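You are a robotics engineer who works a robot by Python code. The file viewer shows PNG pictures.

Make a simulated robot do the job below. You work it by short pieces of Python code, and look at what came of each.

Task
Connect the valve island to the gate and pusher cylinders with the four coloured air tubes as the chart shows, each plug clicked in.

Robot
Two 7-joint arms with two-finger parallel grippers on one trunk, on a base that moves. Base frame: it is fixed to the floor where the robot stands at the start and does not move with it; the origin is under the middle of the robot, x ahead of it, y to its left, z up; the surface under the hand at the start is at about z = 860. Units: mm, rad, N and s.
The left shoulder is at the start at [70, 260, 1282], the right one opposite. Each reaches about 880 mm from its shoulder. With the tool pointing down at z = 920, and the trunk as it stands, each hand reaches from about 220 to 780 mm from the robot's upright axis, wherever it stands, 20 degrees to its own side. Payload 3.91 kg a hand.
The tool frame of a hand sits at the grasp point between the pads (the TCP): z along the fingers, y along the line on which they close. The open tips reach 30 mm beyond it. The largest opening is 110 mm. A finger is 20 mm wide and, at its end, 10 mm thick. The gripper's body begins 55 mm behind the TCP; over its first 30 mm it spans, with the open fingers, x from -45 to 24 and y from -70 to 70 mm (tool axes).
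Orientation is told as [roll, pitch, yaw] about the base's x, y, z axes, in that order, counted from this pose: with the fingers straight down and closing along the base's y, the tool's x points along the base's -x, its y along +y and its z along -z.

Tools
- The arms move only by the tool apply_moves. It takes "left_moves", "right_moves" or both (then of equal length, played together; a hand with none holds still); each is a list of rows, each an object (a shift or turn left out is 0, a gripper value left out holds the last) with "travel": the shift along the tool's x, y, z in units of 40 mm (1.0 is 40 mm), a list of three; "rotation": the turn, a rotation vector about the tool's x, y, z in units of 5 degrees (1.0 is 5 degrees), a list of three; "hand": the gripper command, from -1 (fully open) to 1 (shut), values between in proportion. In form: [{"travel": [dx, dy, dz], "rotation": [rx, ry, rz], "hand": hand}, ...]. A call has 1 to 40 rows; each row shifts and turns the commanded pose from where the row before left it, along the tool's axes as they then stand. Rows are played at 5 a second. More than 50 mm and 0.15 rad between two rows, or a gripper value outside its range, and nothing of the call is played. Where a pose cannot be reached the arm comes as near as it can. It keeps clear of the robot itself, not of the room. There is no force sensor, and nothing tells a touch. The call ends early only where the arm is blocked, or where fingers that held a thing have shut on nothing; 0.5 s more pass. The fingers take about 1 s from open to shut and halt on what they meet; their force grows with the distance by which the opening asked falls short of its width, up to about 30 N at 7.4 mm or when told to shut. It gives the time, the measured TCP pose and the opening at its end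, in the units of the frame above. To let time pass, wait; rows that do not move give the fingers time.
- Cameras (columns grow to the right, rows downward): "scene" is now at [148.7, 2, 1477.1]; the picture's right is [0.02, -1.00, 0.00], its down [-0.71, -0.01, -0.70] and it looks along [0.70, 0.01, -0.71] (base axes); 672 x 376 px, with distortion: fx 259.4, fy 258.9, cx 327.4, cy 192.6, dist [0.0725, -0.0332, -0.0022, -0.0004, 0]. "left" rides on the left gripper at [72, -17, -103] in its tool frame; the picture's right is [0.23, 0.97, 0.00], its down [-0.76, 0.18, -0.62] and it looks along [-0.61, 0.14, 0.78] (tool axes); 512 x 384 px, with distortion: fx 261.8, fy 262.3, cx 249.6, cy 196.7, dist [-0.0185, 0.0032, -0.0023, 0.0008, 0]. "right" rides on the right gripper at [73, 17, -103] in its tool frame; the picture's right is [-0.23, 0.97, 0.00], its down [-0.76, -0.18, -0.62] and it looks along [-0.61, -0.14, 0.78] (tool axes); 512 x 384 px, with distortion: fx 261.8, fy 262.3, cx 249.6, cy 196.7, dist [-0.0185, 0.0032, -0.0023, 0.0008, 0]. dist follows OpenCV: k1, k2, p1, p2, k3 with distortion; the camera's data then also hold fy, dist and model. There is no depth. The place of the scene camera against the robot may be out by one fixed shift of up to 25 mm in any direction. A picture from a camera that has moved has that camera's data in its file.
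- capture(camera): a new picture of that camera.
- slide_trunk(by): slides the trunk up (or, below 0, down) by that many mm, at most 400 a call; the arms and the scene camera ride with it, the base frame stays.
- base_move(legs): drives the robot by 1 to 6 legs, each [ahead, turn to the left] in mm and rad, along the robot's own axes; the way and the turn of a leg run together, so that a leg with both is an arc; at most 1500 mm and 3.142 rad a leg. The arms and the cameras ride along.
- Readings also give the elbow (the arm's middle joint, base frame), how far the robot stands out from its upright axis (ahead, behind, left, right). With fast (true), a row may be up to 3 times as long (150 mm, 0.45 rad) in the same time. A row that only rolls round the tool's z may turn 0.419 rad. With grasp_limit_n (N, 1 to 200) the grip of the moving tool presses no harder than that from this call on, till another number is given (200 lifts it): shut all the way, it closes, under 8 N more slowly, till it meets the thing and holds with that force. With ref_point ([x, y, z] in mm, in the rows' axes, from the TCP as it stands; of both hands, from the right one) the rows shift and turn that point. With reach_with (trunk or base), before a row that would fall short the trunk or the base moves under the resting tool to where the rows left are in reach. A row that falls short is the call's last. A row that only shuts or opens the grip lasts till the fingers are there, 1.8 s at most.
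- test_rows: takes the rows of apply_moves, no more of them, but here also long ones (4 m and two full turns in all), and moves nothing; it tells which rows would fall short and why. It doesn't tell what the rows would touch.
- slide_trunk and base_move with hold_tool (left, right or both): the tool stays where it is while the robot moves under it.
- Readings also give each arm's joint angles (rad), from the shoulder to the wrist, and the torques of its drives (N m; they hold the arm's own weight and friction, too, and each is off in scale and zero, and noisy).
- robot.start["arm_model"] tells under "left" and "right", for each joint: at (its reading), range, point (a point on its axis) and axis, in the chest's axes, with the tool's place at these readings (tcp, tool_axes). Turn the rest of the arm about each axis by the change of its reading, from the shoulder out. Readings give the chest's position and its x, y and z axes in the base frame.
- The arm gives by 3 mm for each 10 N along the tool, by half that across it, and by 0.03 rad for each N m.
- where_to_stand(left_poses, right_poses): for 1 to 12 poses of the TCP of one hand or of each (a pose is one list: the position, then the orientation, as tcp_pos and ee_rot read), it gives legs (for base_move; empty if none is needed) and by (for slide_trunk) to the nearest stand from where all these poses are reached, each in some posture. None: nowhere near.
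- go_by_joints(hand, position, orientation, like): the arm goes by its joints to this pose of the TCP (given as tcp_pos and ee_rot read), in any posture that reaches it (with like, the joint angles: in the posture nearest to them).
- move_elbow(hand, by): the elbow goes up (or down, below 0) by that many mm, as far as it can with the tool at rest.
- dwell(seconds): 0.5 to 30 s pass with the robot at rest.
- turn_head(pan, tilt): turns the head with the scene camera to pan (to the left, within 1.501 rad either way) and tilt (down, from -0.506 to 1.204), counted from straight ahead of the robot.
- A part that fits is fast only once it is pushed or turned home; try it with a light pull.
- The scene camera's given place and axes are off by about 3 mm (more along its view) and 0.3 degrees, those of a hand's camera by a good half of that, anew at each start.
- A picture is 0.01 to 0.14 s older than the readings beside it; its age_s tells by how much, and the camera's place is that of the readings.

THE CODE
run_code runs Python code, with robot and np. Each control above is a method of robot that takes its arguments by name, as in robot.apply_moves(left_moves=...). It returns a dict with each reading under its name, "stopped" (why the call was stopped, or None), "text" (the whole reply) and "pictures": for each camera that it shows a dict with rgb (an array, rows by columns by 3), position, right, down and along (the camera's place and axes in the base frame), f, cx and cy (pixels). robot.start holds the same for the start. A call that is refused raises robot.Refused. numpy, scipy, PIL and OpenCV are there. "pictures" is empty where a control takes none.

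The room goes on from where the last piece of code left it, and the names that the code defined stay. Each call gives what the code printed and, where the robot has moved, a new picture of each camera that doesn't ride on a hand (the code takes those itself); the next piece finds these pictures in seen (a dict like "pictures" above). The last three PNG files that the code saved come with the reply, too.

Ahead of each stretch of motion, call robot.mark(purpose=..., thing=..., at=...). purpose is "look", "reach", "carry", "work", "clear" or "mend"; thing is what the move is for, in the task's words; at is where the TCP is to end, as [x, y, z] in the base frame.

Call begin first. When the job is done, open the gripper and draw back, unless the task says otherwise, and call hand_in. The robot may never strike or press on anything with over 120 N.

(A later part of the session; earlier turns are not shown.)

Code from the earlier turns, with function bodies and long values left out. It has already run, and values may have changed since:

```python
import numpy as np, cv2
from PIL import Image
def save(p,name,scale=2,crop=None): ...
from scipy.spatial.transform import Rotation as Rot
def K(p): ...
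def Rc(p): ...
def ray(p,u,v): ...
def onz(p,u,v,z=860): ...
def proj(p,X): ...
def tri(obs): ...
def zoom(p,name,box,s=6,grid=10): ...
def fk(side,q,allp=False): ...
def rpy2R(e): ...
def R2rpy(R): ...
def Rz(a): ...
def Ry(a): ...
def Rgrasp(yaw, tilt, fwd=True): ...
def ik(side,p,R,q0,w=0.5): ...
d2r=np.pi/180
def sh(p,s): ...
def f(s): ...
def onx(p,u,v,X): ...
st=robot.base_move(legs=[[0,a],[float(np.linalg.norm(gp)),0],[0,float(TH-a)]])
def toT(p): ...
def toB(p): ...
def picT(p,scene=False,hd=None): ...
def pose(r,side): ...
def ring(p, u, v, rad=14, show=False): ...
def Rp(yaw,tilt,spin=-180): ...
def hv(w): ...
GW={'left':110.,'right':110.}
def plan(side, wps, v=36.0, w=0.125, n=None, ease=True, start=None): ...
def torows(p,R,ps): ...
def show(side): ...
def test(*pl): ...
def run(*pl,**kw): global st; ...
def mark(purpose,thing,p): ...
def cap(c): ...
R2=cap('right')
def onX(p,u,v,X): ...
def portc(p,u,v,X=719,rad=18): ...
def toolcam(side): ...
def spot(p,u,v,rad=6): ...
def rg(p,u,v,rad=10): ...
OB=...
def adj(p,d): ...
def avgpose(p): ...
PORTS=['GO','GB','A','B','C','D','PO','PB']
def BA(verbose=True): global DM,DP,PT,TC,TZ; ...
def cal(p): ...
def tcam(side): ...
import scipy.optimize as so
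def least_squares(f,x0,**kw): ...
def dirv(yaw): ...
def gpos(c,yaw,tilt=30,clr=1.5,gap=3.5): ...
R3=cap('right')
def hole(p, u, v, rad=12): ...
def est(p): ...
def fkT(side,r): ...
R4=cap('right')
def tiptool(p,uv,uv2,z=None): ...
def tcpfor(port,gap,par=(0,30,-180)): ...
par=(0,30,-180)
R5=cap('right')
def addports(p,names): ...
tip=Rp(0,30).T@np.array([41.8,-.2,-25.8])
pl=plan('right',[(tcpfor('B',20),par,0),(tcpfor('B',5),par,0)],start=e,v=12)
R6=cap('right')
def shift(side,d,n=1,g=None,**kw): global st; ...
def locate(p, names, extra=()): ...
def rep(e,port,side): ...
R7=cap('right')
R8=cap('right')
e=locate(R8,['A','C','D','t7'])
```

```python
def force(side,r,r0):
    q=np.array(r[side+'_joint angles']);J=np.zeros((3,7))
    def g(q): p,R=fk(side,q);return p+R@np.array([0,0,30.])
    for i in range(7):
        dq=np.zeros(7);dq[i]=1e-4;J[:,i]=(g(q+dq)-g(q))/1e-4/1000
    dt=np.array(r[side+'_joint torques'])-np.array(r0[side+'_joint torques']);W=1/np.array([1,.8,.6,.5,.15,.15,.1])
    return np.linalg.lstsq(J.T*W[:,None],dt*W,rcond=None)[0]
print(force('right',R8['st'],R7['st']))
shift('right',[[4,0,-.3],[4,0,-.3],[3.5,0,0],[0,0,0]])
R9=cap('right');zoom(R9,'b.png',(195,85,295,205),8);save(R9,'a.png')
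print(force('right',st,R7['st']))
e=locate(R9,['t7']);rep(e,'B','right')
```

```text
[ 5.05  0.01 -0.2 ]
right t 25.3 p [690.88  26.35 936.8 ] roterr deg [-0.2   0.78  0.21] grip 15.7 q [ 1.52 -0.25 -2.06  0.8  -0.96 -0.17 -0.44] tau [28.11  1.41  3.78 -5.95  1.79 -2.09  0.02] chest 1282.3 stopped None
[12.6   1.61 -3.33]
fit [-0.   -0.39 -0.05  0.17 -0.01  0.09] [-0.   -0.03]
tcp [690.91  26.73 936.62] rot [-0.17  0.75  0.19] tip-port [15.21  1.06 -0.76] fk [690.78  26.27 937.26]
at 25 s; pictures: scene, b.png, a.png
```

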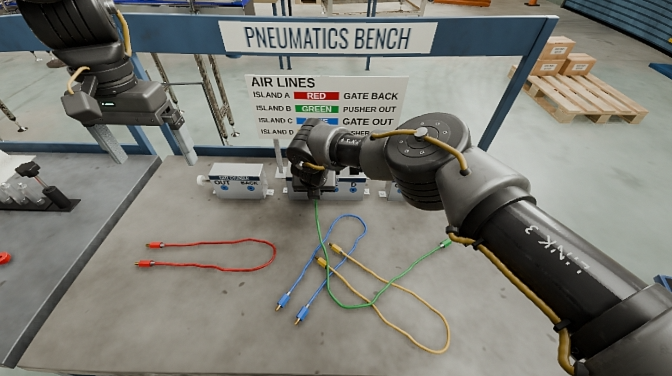

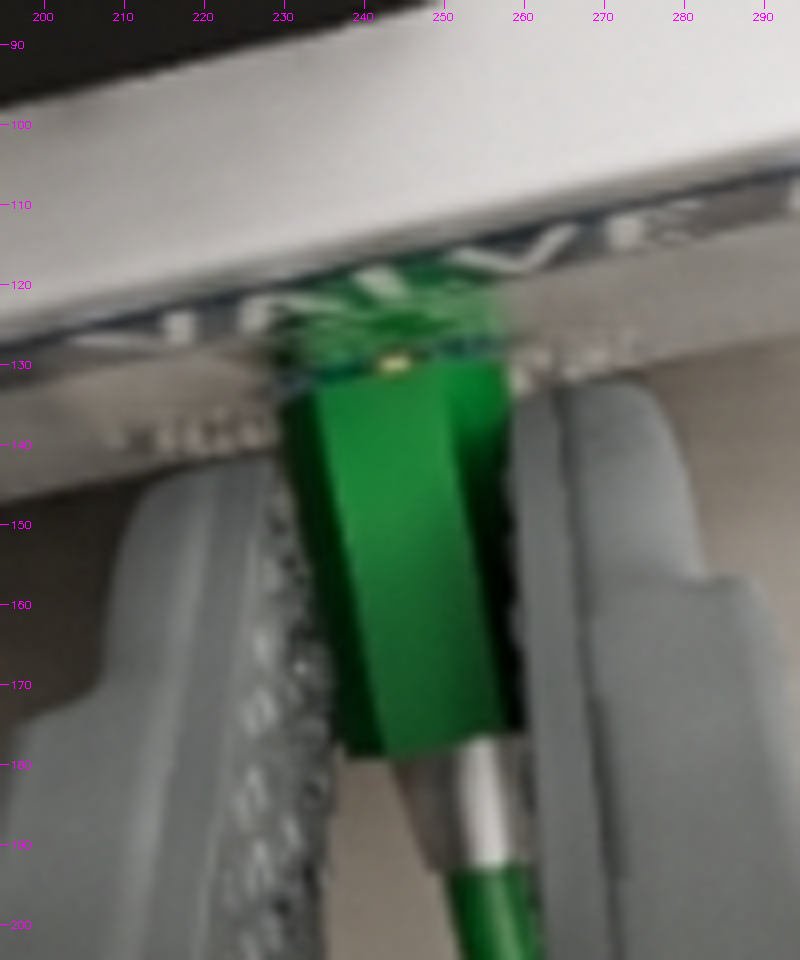

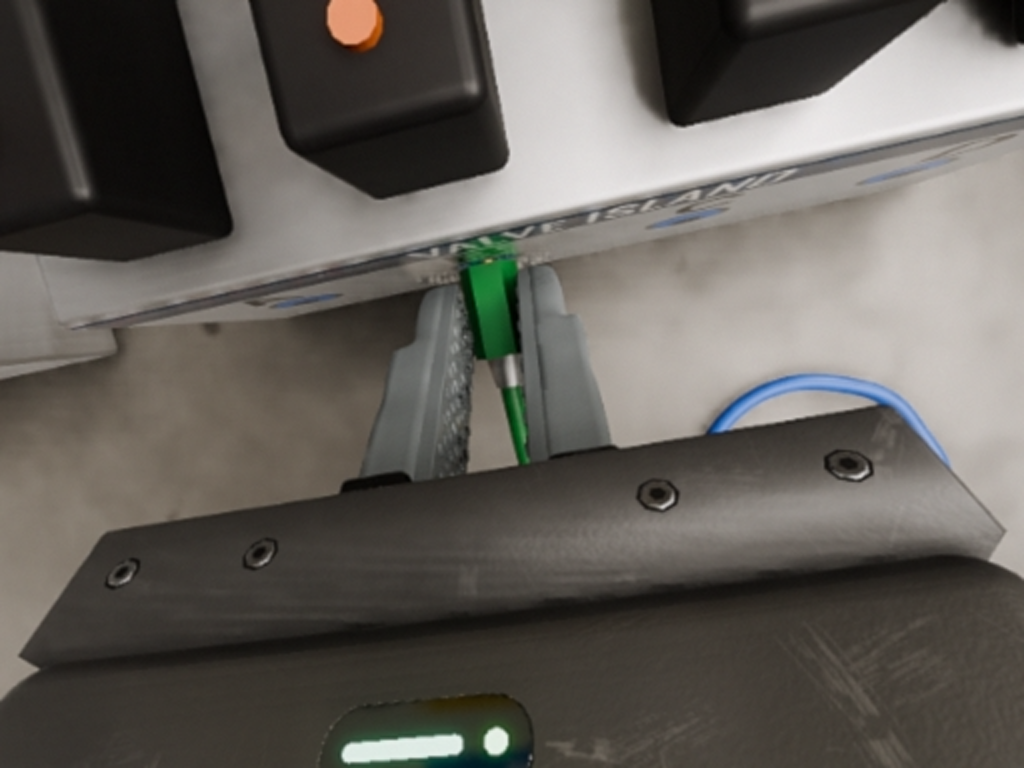

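```python
shift('right',[[3,0,0],[0,0,0]])
R10=cap('right');print(force('right',st,R7['st']),fkT('right',st)[0])
Image.fromarray(np.hstack([zoom(p,None,(215,105,275,200),9) for p in (R9,R10)])).save('b.png')
```

```text
right t 25.7 p [691.62  25.63 937.8 ] roterr deg [-0.15  0.89  0.35] grip 15.7 q [ 1.52 -0.26 -2.07  0.78 -0.96 -0.16 -0.45] tau [29.84  1.71  3.72 -6.77  2.46 -2.66 -0.03] chest 1283.2 stopped None
[15.91  2.43 -2.62] [691.63  25.11 938.08]
at 26 s; pictures: scene, b.png
```

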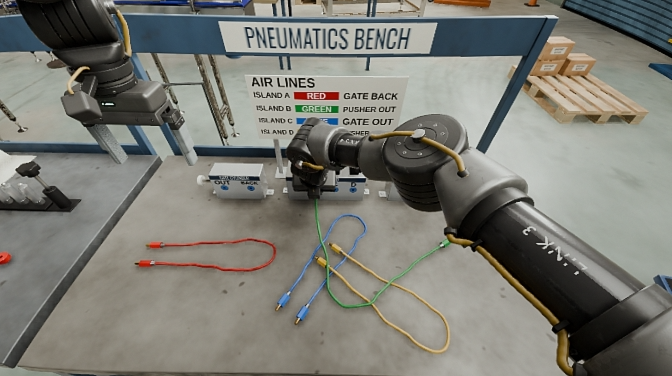

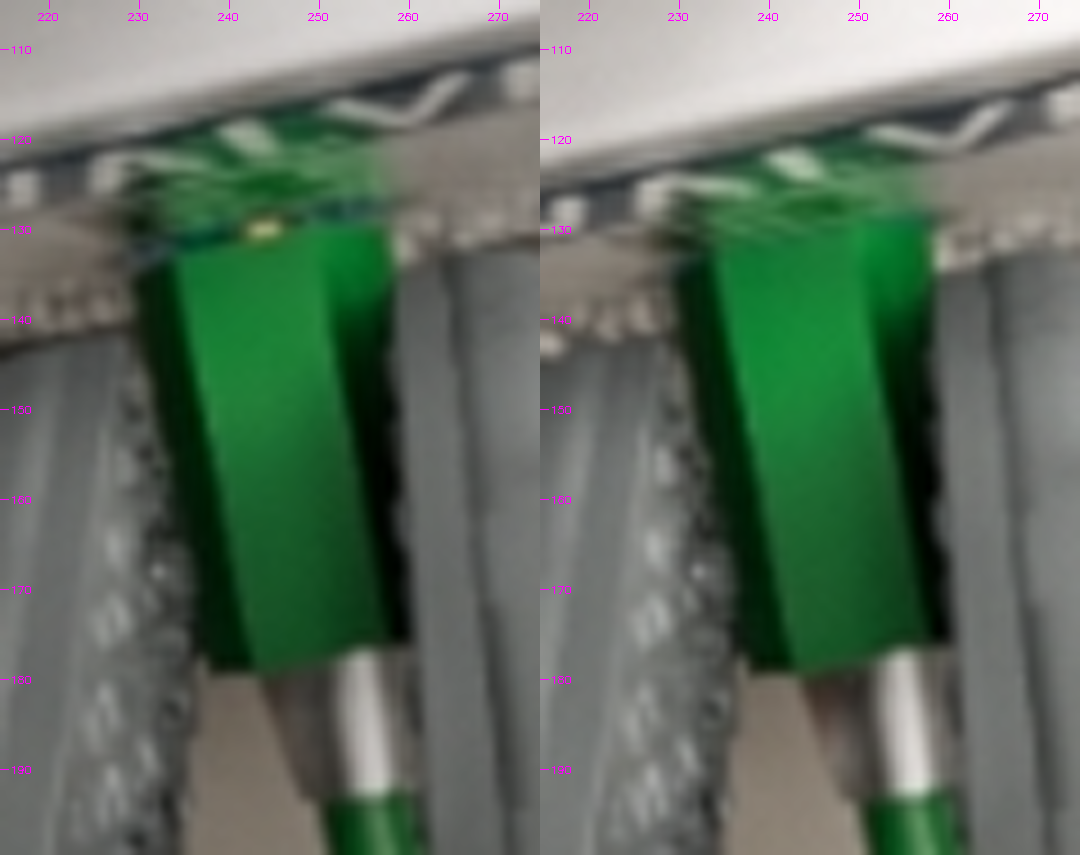

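```python
mark('work','light pull on the green plug in port B',tcpfor('B',-14))
shift('right',[[-5,0,.2],[-4,0,.2],[-3,0,0],[0,0,0]])
R11=cap('right');print(force('right',st,R7['st']),fkT('right',st)[0])
Image.fromarray(np.hstack([zoom(p,None,(215,105,275,200),9) for p in (R10,R11)])).save('b.png')
S11=cap('scene');zoom(S11,'a.png',(270,200,490,365),5)
```

```text
right t 26.6 p [690.53  26.14 935.5 ] roterr deg [ 0.   -0.25  0.32] grip 15.7 q [ 1.53 -0.24 -2.06  0.85 -0.96 -0.21 -0.42] tau [21.62 -2.4   4.74 -0.01 -0.69  0.53  0.12] chest 1283.0 stopped None
[-5.53 -0.74 -2.02] [691.14  26.28 937.44]
at 27 s; pictures: scene, b.png, a.png
```

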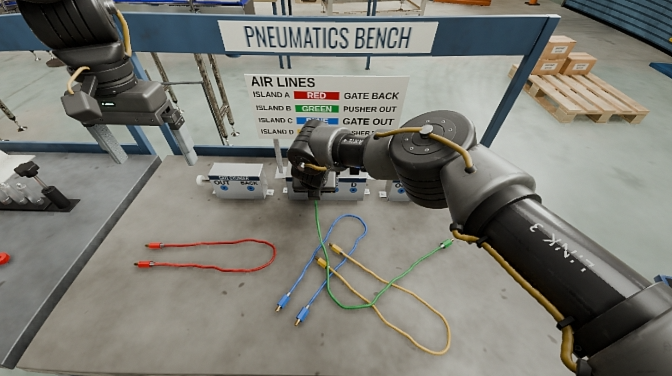

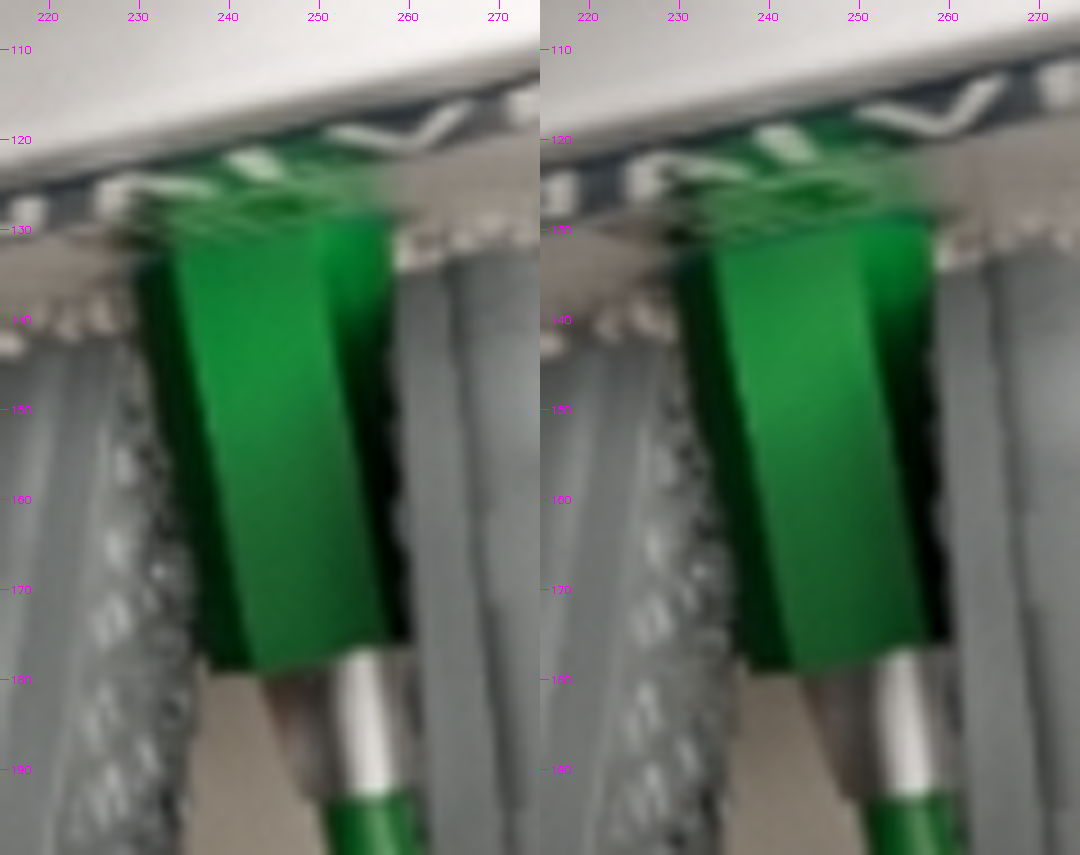

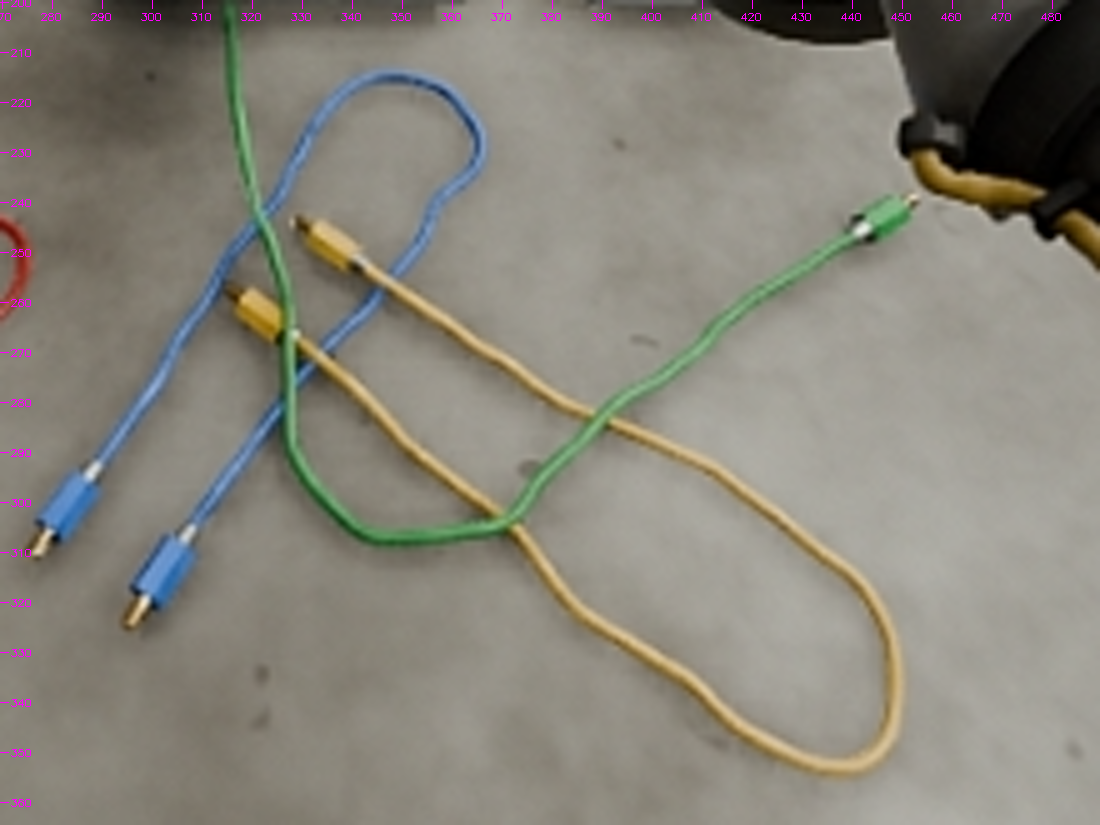

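```python
shift('right',[[-3,0,0],[0,0,0]])
R12=cap('right');print(force('right',st,R7['st']),fkT('right',st)[0])
Image.fromarray(np.hstack([zoom(p,None,(215,105,275,200),9) for p in (R11,R12)])).save('b.png')
c=cal(S11);a=onz(c,453,238.8,TZ+7.5);b=onz(c,441.5,245.5,TZ+7.5);print(a,b,np.linalg.norm(a-b),np.arctan2(*(a-b)[1::-1])/d2r, onz(c,376,293.3,TZ),PT['t1'])
```

```text
right t 27.3 p [688.52  26.89 935.5 ] roterr deg [ 0.1  -0.65  0.09] grip 15.7 q [ 1.53 -0.23 -2.05  0.87 -0.96 -0.23 -0.41] tau [20.19 -2.94  5.22  0.51 -1.13  1.25  0.02] chest 1283.0 stopped None
[-9.14 -1.08 -2.17] [689.81  25.37 937.57]
[ 575.33 -355.86  867.99] [ 552.85 -318.83  867.99] 43.32042401478225 -58.73736258940105 [ 420.74 -130.83  860.49] [ 418.86 -130.4   860.48]
at 27 s; pictures: scene, b.png
```

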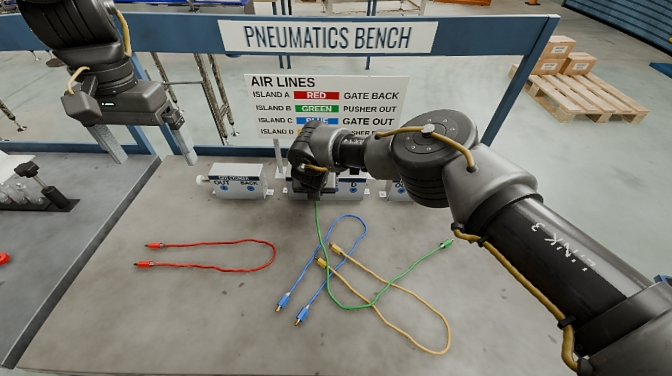

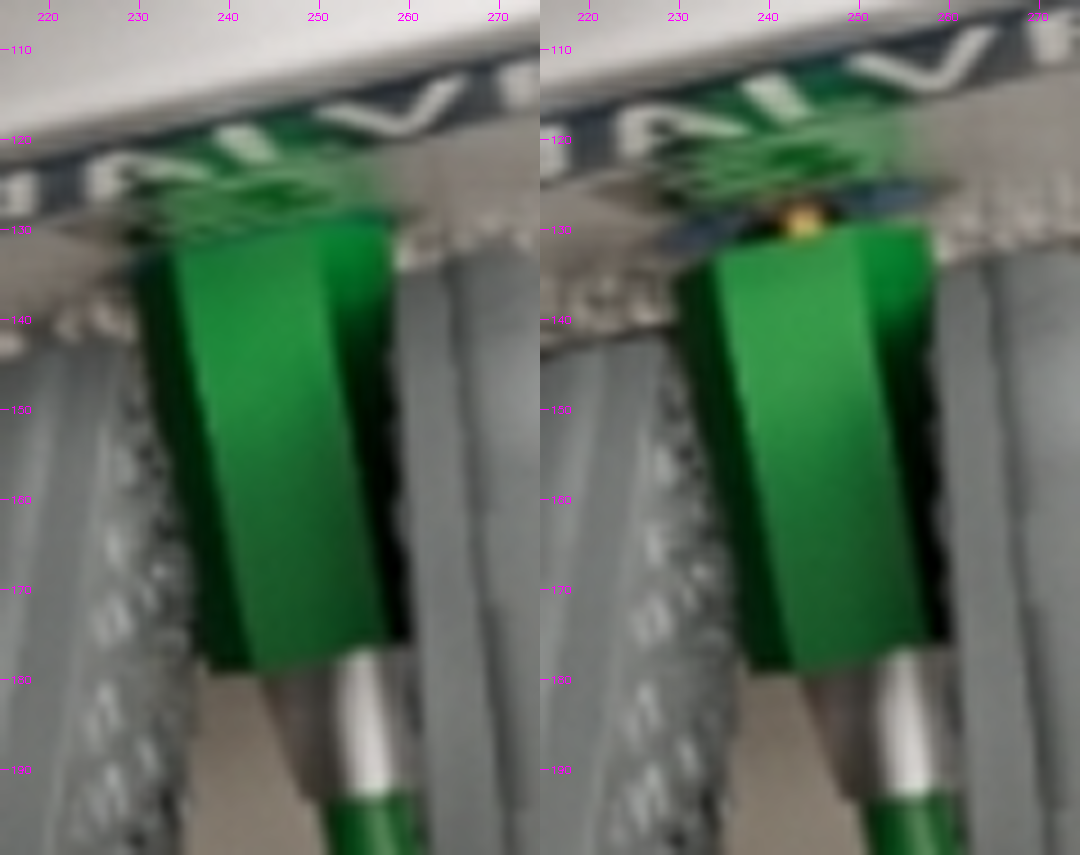

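```python
mark('work','green air tube plug pressed home in port B',tcpfor('B',-15))
shift('right',[[7,0,0],[7,0,0],[4,0,0],[3.5,0,0],[0,0,0]])
R13=cap('right');print(force('right',st,R7['st']),fkT('right',st)[0])
Image.fromarray(np.hstack([zoom(p,None,(215,105,275,200),9) for p in (R10,R13)])).save('b.png')
```

```text
right t 28.5 p [691.85  26.95 936.8 ] roterr deg [-0.36  1.98  0.18] grip 15.7 q [ 1.51 -0.28 -2.07  0.71 -0.97 -0.11 -0.48] tau [34.75  3.88  3.15 -9.57  5.18 -4.63 -0.03] chest 1281.0 stopped None
[30.01  5.96 -3.7 ] [691.89  26.9  936.19]
at 28 s; pictures: scene, b.png
```

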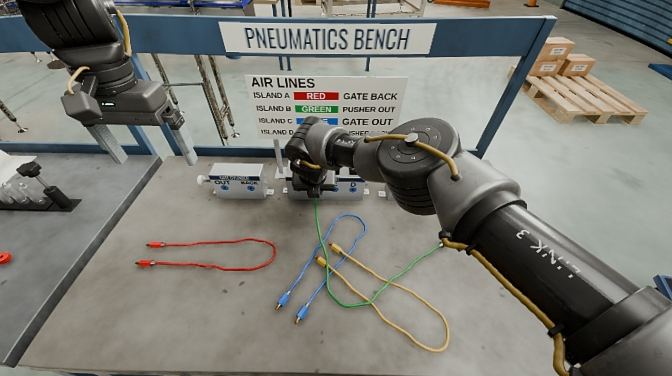

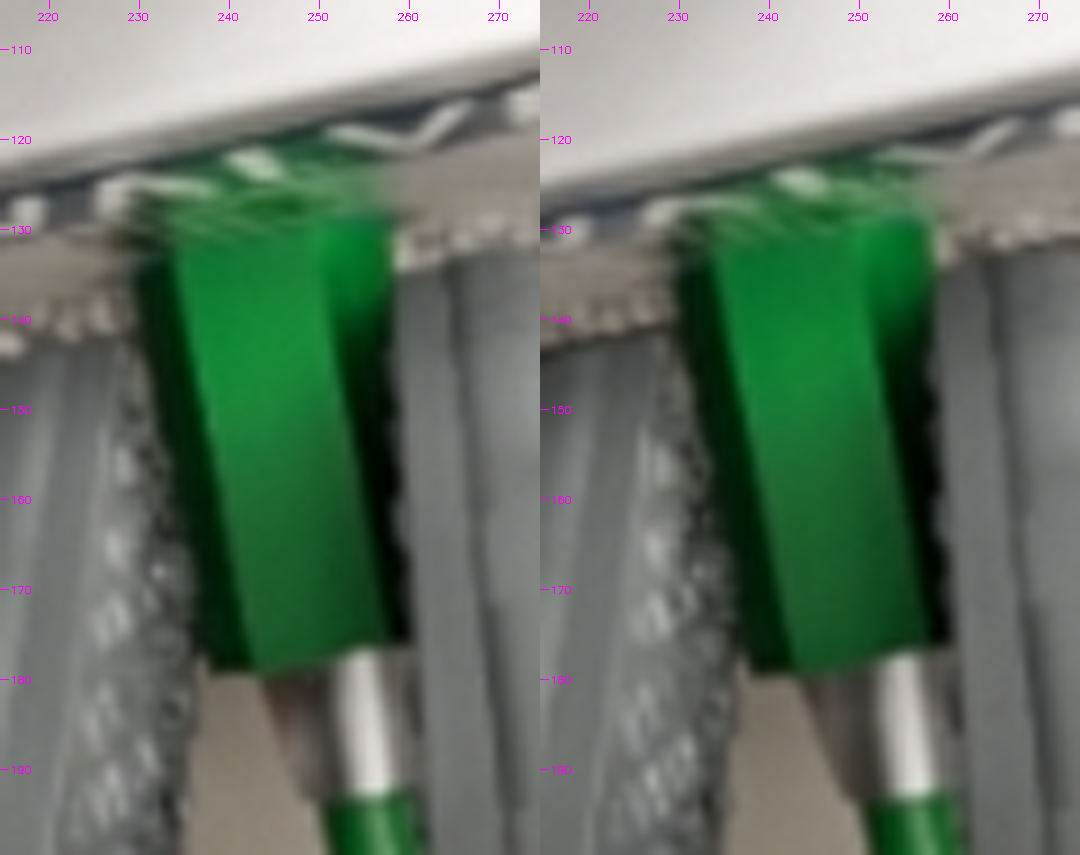

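```python
mark('work','light pull on the green plug in port B',tcpfor('B',-14.5))
shift('right',[[-8,0,0],[-7,0,0],[-4,0,0],[-2.5,0,0],[0,0,0]])
R14=cap('right');print(force('right',st,R7['st']),fkT('right',st)[0])
Image.fromarray(np.hstack([zoom(p,None,(215,105,275,200),9) for p in (R12,R14)])).save('b.png')
```

```text
right t 29.5 p [690.6   26.58 935.2 ] roterr deg [-0.   -0.48 -0.08] grip 15.7 q [ 1.52 -0.24 -2.05  0.85 -0.96 -0.23 -0.41] tau [20.74 -3.81  5.71  0.77 -0.52  1.43  0.  ] chest 1281.7 stopped None
[-8.61  1.04 -2.37] [690.16  26.95 935.28]
at 30 s; pictures: scene, b.png
```

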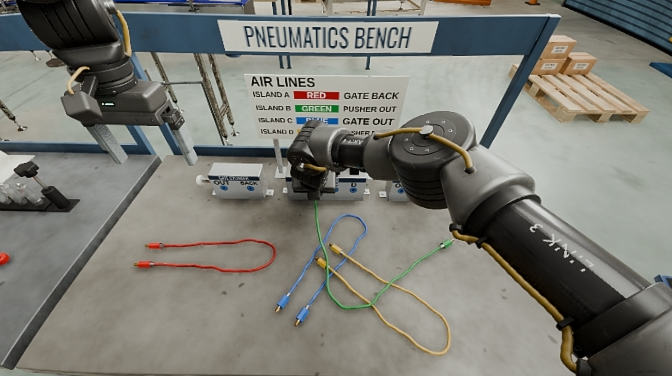

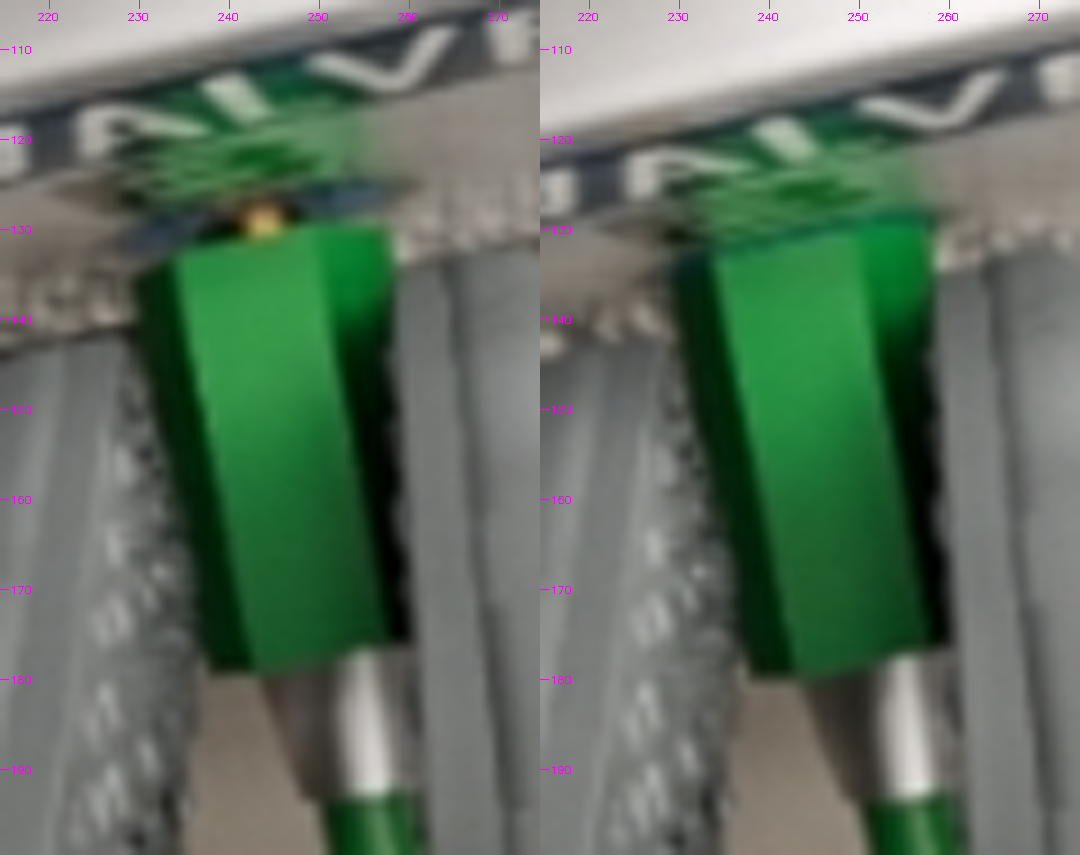

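```python
st=robot.dwell(seconds=1.0);show('right')
R15=cap('right');print(force('right',st,R7['st']),fkT('right',st)[0])
Image.fromarray(np.hstack([zoom(p,None,(215,105,275,200),9) for p in (R14,R15)])).save('b.png')
```

```text
right t 30.5 p [690.17  25.61 935.4 ] roterr deg [-0.   -0.48 -0.08] grip 15.7 q [ 1.52 -0.23 -2.05  0.85 -0.96 -0.23 -0.41] tau [20.69 -3.87  5.71  0.94 -0.6   1.37  0.02] chest 1282.1 stopped None
[-8.91  0.81 -1.98] [690.37  26.83 936.01]
at 31 s; pictures: scene, b.png
```

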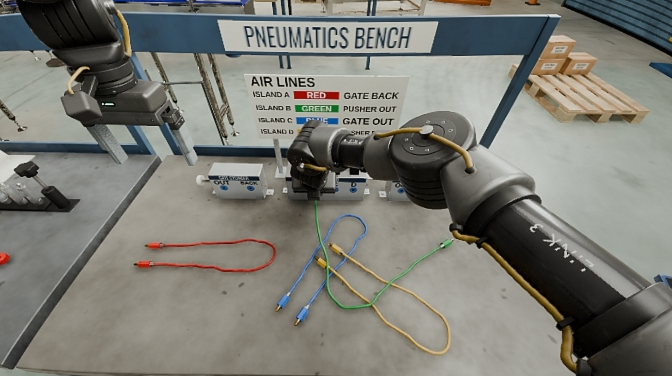

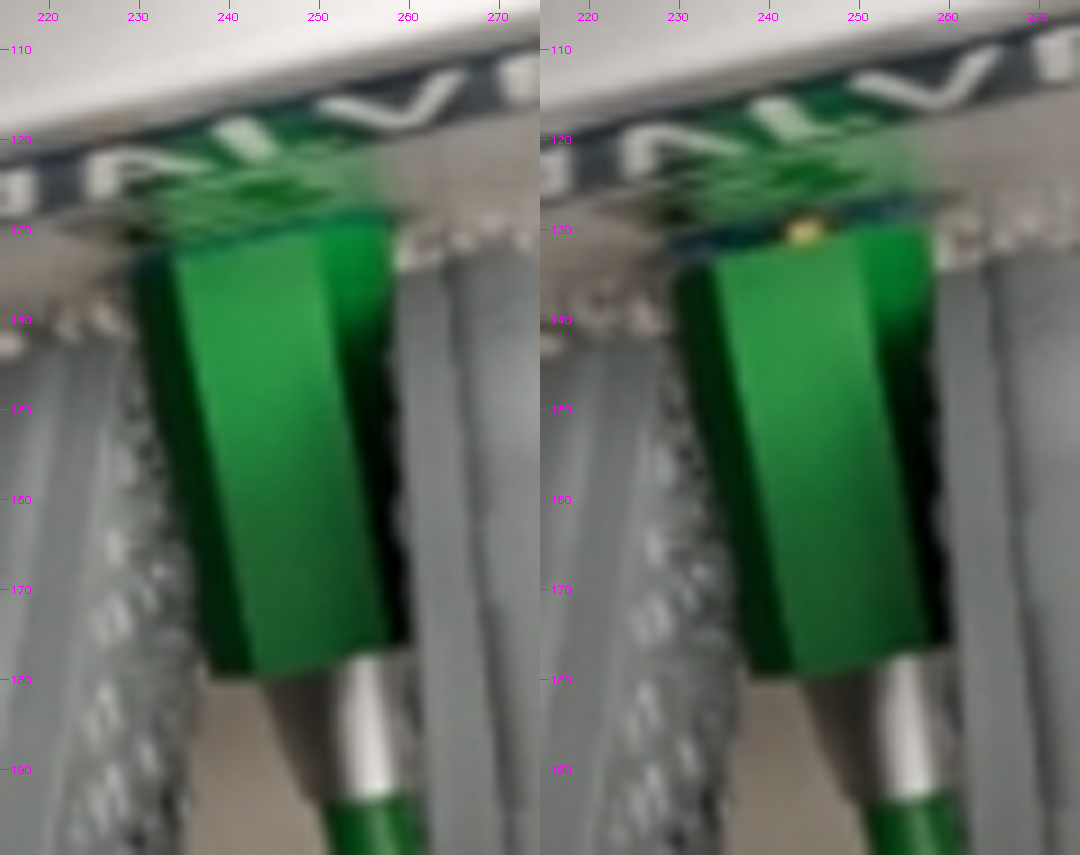

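```python
shift('right',[[-2.5,0,0],[-2.5,0,0],[0,0,0]])
R16=cap('right');print(force('right',st,R7['st']),fkT('right',st)[0])
Image.fromarray(np.hstack([zoom(p,None,(215,105,275,200),9) for p in (R15,R16)])).save('b.png')
```

```text
right t 31.7 p [678.42  25.39 936.9 ] roterr deg [-0.    0.26  0.15] grip 15.7 q [ 1.53 -0.22 -2.04  0.9  -0.98 -0.24 -0.39] tau [25.04 -1.28  5.08 -2.16  0.46 -0.52  0.04] chest 1281.9 stopped None
[ 0.83  0.81 -0.6 ] [679.08  26.2  936.26]
at 32 s; pictures: scene, b.png
```

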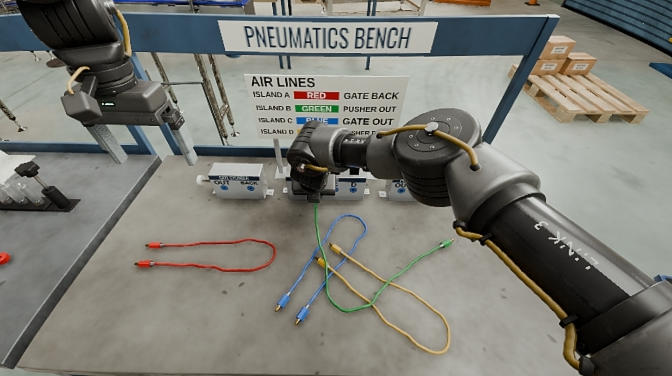

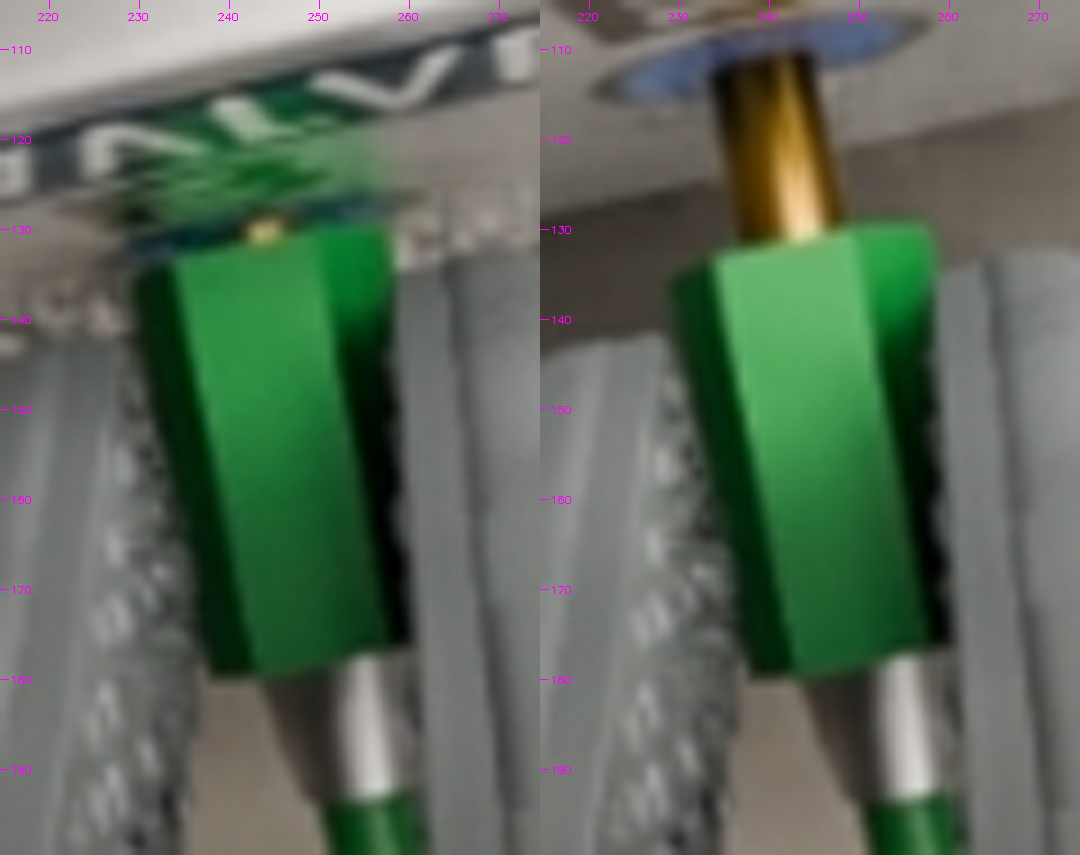

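```python
mark('work','green air tube plug pressed home in port B',tcpfor('B',-14.5))
shift('right',[[5,0,0],[7,0,0],[6,0,0],[4.2,0,0],[0,0,0]])
R17=cap('right');print(force('right',st,R7['st']),fkT('right',st)[0])
mark('work','light pull on the green plug in port B',tcpfor('B',-14.5))
shift('right',[[-7,0,0],[-6,0,0]])
R18=cap('right');print(force('right',st,R7['st']),fkT('right',st)[0])
Image.fromarray(np.hstack([zoom(p,None,(215,105,275,200),9) for p in (R17,R18)])).save('b.png')
S18=cap('scene');zoom(S18,'a.png',(420,220,480,270),12)
```

```text
right t 32.9 p [692.38  26.59 935.7 ] roterr deg [-0.2   1.41  0.21] grip 15.7 q [ 1.51 -0.27 -2.06  0.74 -0.97 -0.14 -0.48] tau [32.8   3.49  3.57 -7.77  3.57 -3.74 -0.01] chest 1281.9 stopped None
[22.03  3.28 -1.82] [690.99  26.45 936.46]
right t 33.7 p [690.97  26.06 936.8 ] roterr deg [0.1  0.09 0.26] grip 15.7 q [ 1.52 -0.23 -2.05  0.84 -0.96 -0.21 -0.43] tau [23.16 -1.3   4.89 -0.88 -0.4   0.24  0.11] chest 1282.2 stopped None
[-3.66 -0.57 -1.27] [691.    26.54 934.94]
at 34 s; pictures: scene, b.png, a.png
```

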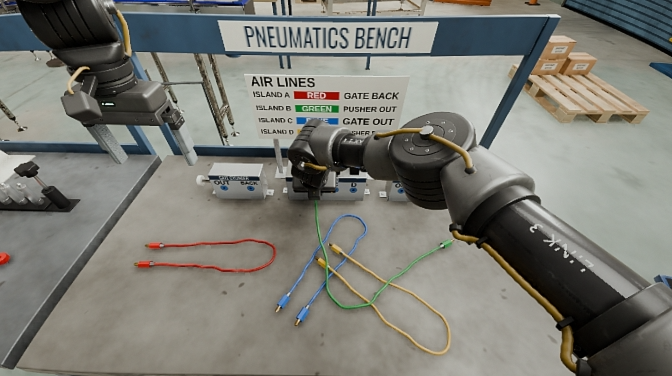

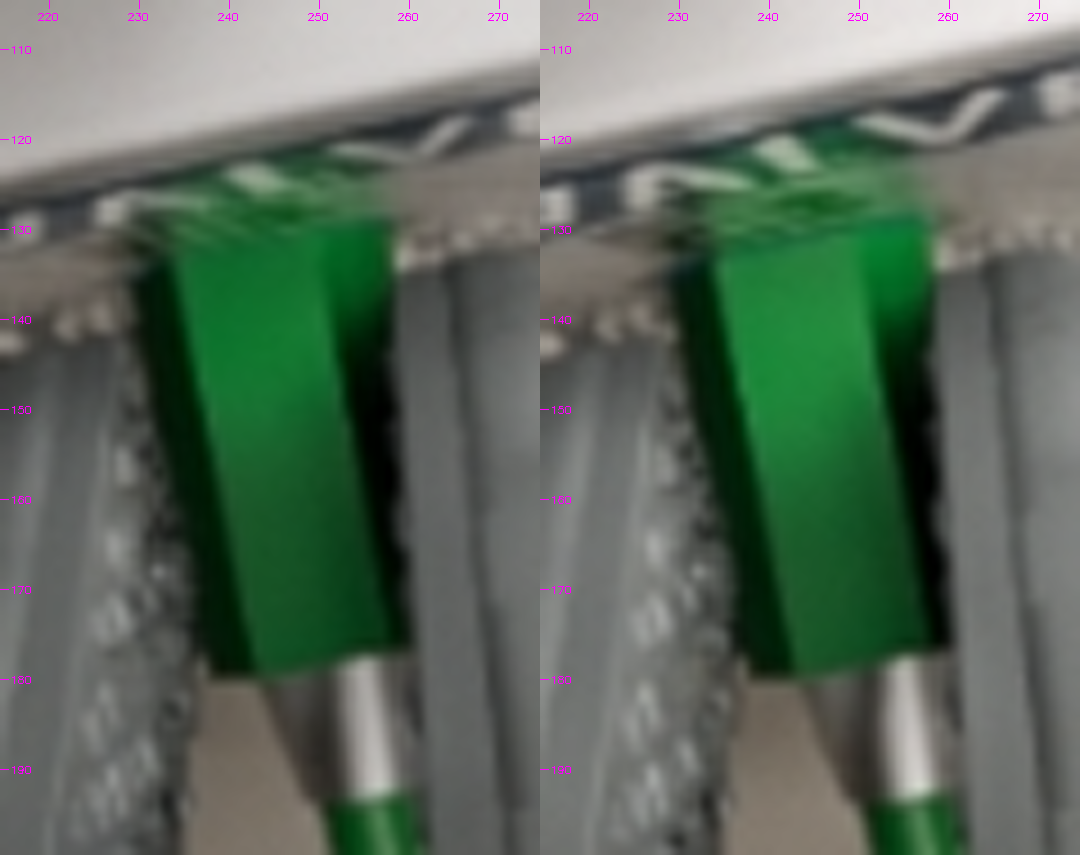

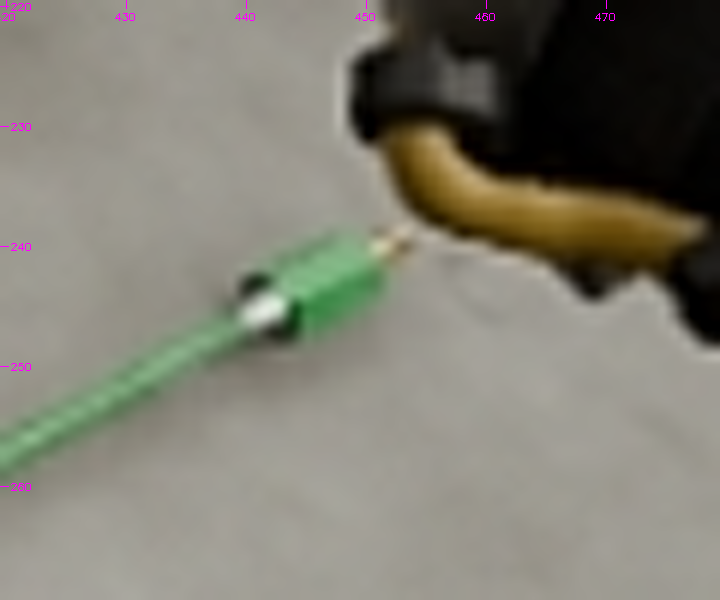

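```python
def release(side,relax=2.5,g=38):
    global st
    R=pose(st,side)[1]
    st=robot.apply_moves(**{side+'_moves':[dict(travel=[float(x) for x in R.T@[relax,0,0]/40]),dict(hand=hv(g))]});GW[side]=g;show(side)
def plugfrom(p,uvtip,uvcol,dcol=45.5,z=None,z2=None):
    c=cal(p);z=TZ+7.5 if z is None else z;z2=z if z2 is None else z2
    a=onz(c,*uvtip,z);b=onz(c,*uvcol,z2);y=np.arctan2(*(a-b)[1::-1])/d2r
    cc=(a-27.5*dirv(y)+b+(dcol-27.5)*dirv(y))/2;print('plug',cc,'yaw',y,'len',np.linalg.norm(a-b));return cc,y
c,yaw=plugfrom(S18,(453.6,238.9),(441.3,245.3));G=gpos(c,yaw)
H=tcpfor('B',-14.5)
mark('clear','green air tube plug in port B',H+[-25,0,40])
release('right')
R19=cap('right')
mark('reach','other plug of the green air tube',G)
pl=plan('right',[(H+[-20,0,35],(0,30,-180),38),([610,-170,1000],(-28,30,-180),40),(G+[0,12,70],(yaw+2,30,-180),40),(G+[0,0,28],(yaw,30,-180),40)],v=32)
run(pl)
R20=cap('right');save(R20,'a.png');Image.fromarray(np.hstack([zoom(R19,None,(215,90,275,210),8),zoom(R20,None,(205,100,295,220),8)])).save('b.png')
S20=cap('scene');zoom(S20,'c.png',(280,170,380,230),10)
```

```text
plug [ 562.1  -333.64  867.99] yaw -60.955266889691515 len 44.46019171807397
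right t 34.3 p [690.5   23.83 935.3 ] roterr deg [0.1  0.44 0.21] grip 37.6 q [ 1.52 -0.24 -2.04  0.83 -0.96 -0.2  -0.44] tau [25.1  -1.18  4.89 -2.57  0.32 -0.34  0.02] chest 1280.4 stopped None
right t 38.8 p [ 552.62 -319.82  920.7 ] roterr deg [ 0.1  -0.23 -0.17] grip 40.5 q [ 1.69  0.34 -2.3   1.7  -1.27 -0.32  0.89] tau [21.96 -0.92  4.7  -1.19 -0.81 -0.31 -0.01] chest 1280.6 stopped None
  miss [-2.61  1.44 -0.27]
at 39 s; pictures: scene, a.png, b.png, c.png
```

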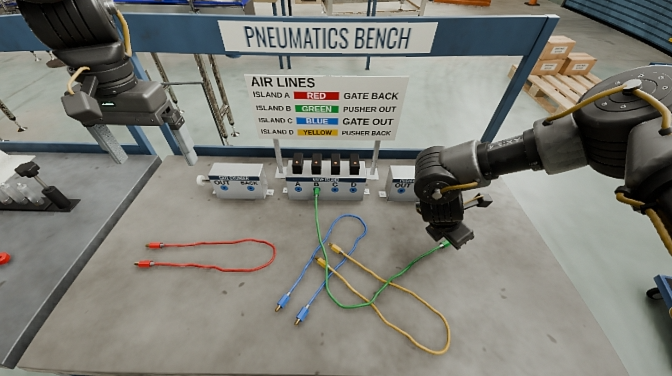

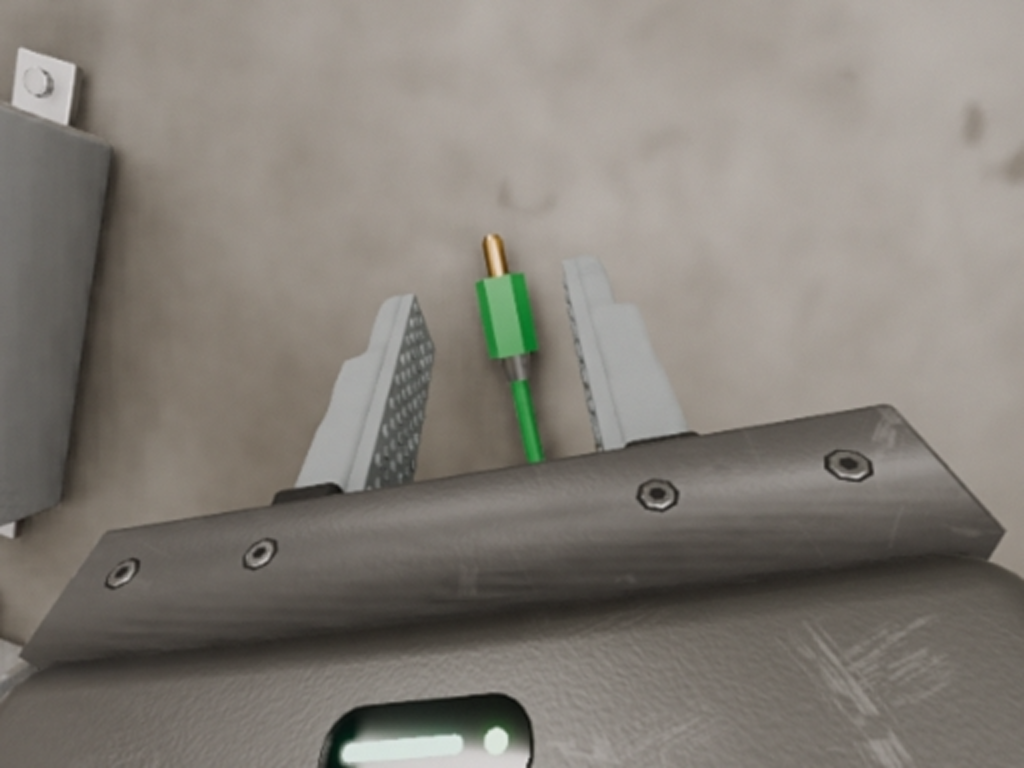

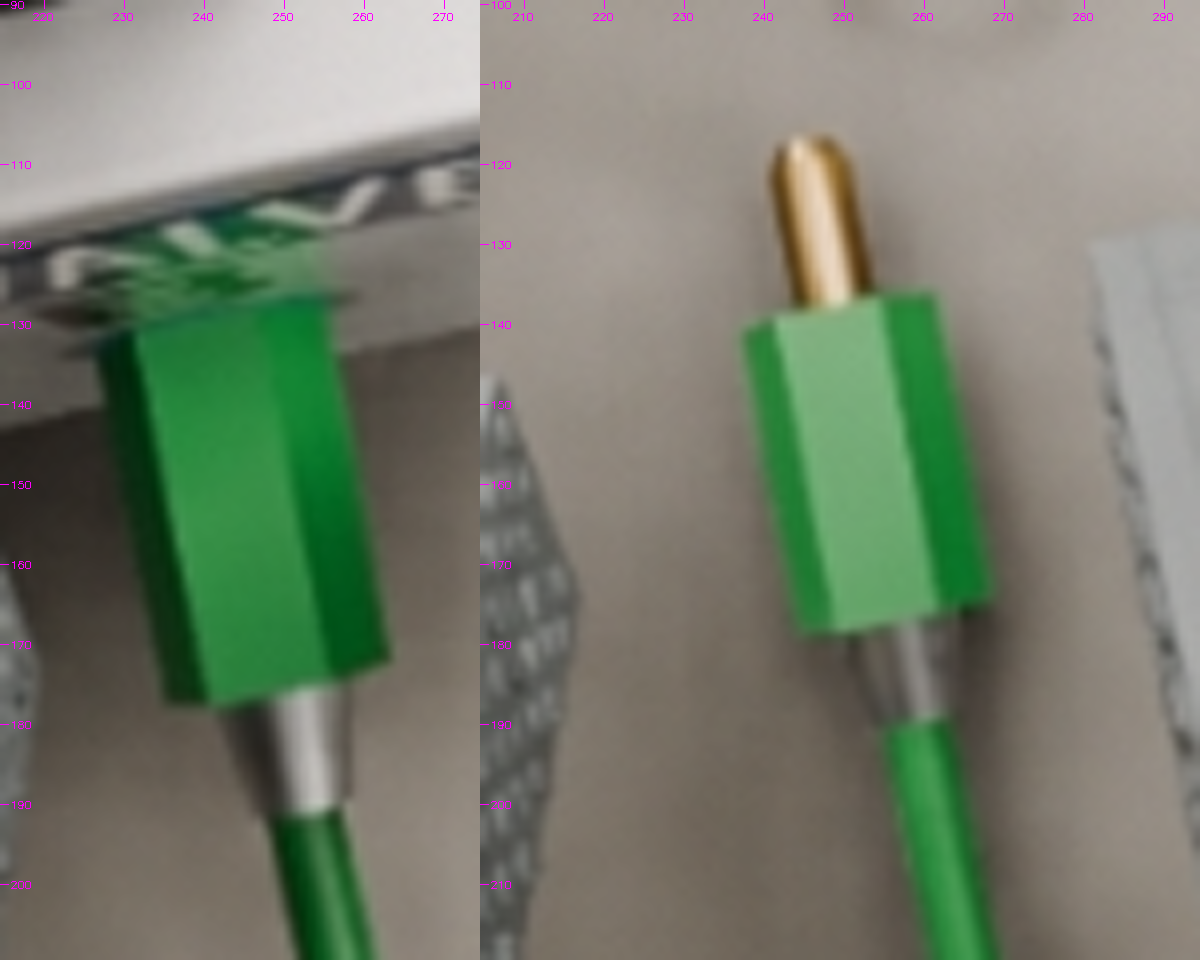

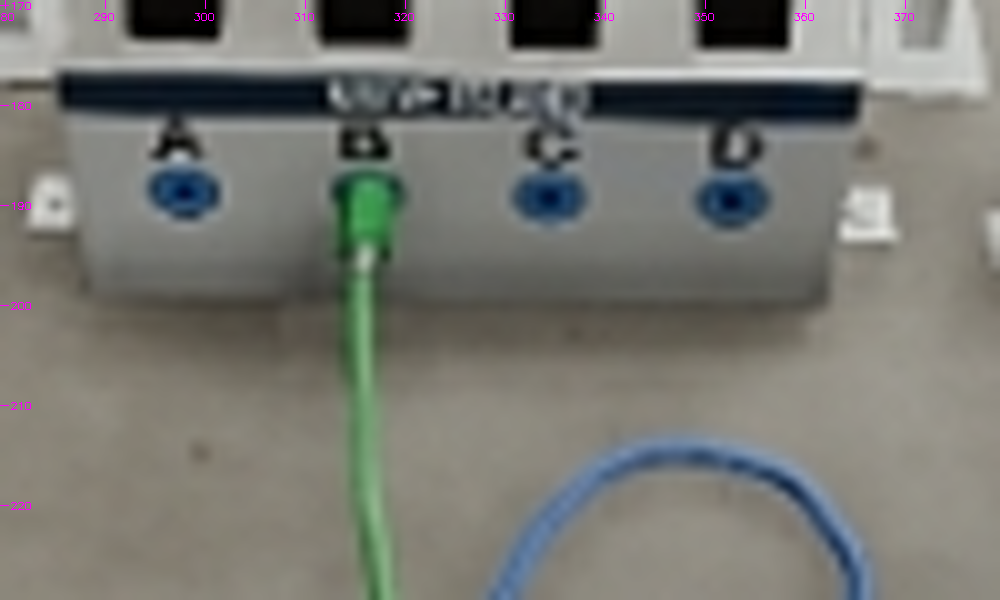

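```python
from scipy.ndimage import map_coordinates
def plugR(x): return Rot.from_euler('ZYX',x[3:6],degrees=True).as_matrix()   # yaw, pitch (nose down +), roll
def plugedges(cam,x,held=False):
    R=plugR(x);c=x[:3];o=R.T@(cam['position']-c);E=[]
    V=np.array([[0,8.66*np.cos(a),8.66*np.sin(a)] for a in np.arange(6)*np.pi/3]);X=np.array([1.,0,0])
    vis=[(o-(V[i]+V[(i+1)%6])/2)@(V[i]+V[(i+1)%6])>0 for i in range(6)]
    def seg(a,b,n,m=.15):
        for t in np.linspace(m,1-m,n): E.append((a+(b-a)*t,(b-a)/np.linalg.norm(b-a)))
    for i in range(6):
        j=(i+1)%6
        if vis[i] and vis[i-1]: seg(V[i]-13*X,V[i]+13*X,8,.1)
        elif (vis[i] or vis[i-1]) and not held: seg(V[i]-13*X,V[i]+13*X,8,.1)
        if vis[i]:
            nn=(V[i]+V[j])/15;k=5 if nn@o/np.linalg.norm(o)>.75 else 2
            for s in(13,-13): seg(V[i]+s*X,V[j]+s*X,k,.2 if k>2 else .4)
    sd=np.cross(X,o);sd/=np.linalg.norm(sd)
    for s in(1,-1): seg(15*X+3.5*s*sd,24*X+3.5*s*sd,6,.05)
    w=o-24*X;w/=np.linalg.norm(w);fx=np.cross(w,sd);fx*=np.sign(fx[0])
    for a in np.linspace(-1.1,1.1,7): E.append((24*X+3.5*(np.cos(a)*fx+np.sin(a)*sd),-np.sin(a)*fx+np.cos(a)*sd))
    up=np.cross(sd,X);up*=np.sign(up@o)
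    for a in(-.35,0,.35): E.append((-23*X+3.6*(np.cos(a)*up+np.sin(a)*sd),-np.sin(a)*up+np.cos(a)*sd))
    Pp=np.array([e[0] for e in E])@R.T+c;T=np.array([e[1] for e in E])@R.T
    uv=proj(cam,Pp);t=proj(cam,Pp+.2*T)-uv;t/=np.linalg.norm(t,axis=1)[:,None]
    return uv,np.c_[-t[:,1],t[:,0]]
def fitplug(cam,x0,sig,held=False,name='b.png',rads=(4,3,2,1.5,1.5)):
    im=cam['rgb'].astype(np.float32);x=np.array(x0,float);x0=x.copy();sig=np.array(sig,float)
    for rad in rads:
        uv,n=plugedges(cam,x,held);s=np.arange(-rad-.5,rad+.51,.1)
        Q=uv[:,None]+n[:,None]*s[None,:,None]
        pr=np.stack([map_coordinates(im[...,k],[Q[...,1],Q[...,0]],order=3,mode='nearest') for k in range(3)],-1)
        g=np.linalg.norm(pr[:,10:]-pr[:,:-10],axis=-1);k=g.argmax(1);tgt=uv+n*s[5:-5][k][:,None]
        w=np.clip(g.max(1)/25,0,1)*((k>0)&(k<g.shape[1]-1))
        # fixed model points for this pass
        def f(y):
            u2=plugedges(cam,y,held)[0]
            if len(u2)!=len(uv): u2=uv+3
            return np.r_[w*((u2-tgt)*n).sum(1)/.4,(y-x0)/sig]
        r=so.least_squares(f,x,loss='soft_l1',diff_step=None,x_scale=[1,1,1,2,2,5]);x=r.x
    uv,n=plugedges(cam,x,held);c=proj(cam,x[:3]).astype(int);box=(max(0,c[0]-55),max(0,c[1]-60),c[0]+55,c[1]+55)
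    z=zoom(cam,None,box,8)
    for u,v in uv: cv2.circle(z,(int((u-box[0]+.5)*8),int((v-box[1]+.5)*8)),2,(255,0,255),-1)
    if name: Image.fromarray(z).save(name)
    print('plug',x,'rms px',(np.sqrt(np.mean(r.fun[:-6]**2))*.4).round(2),'tip',x[:3]+27.5*plugR(x)[:,0])
    return x
def levelcam(p,tilt=30):
    t=tcam(p['cam']);A=Rp(0,tilt);q=dict(p);q['position']=A@t['position']
    for k in('right','down','along'): q[k]=A@t[k]
    return q
for p in (R4,R5,R6): fitplug(levelcam(p),[14.3,0,-25.8,0,0,0],[3,3,5,3,8,10],True,'a.png')
fitplug(cal(R3),[595.3,-287.5,868,-30.6,0,0],[3,3,5,3,8,10],name=None)
fitplug(cal(R2),[560,-332.5,868,-31,0,0],[3,3,5,3,8,10],name=None)
c,yaw=plugfrom(R20,(245.5,116.3),(259,190),50.5)
x=fitplug(cal(R20),[*c,yaw,0,0],[3,3,5,3,8,10]);print(TZ+7.5)
```

```text
plug [ 14.33   1.64 -26.87  -0.02  -3.03  13.14] rms px 0.41 tip [ 41.79   1.63 -25.41]
plug [ 14.27   0.24 -28.16  -0.87  -1.64   0.86] rms px 0.23 tip [ 41.76  -0.18 -27.37]
plug [ 14.17   0.13 -27.81  -0.6   -0.85   0.48] rms px 0.34 tip [ 41.67  -0.16 -27.4 ]
plug [ 595.71 -286.68  864.37  -30.68   -0.42   -0.4 ] rms px 0.32 tip [ 619.36 -300.72  864.58]
plug [ 559.68 -332.72  862.54  -25.41    5.03  -13.11] rms px 0.62 tip [ 584.43 -344.47  860.12]
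plug [ 559.41 -330.76  867.99] yaw -61.89772032085434 len 50.33144941845151
plug [ 559.68 -330.39  865.53  -61.51   -1.15    0.12] rms px 0.33 tip [ 572.79 -354.56  866.09]
867.9863332185076
at 39 s; pictures: a.png, b.png
```

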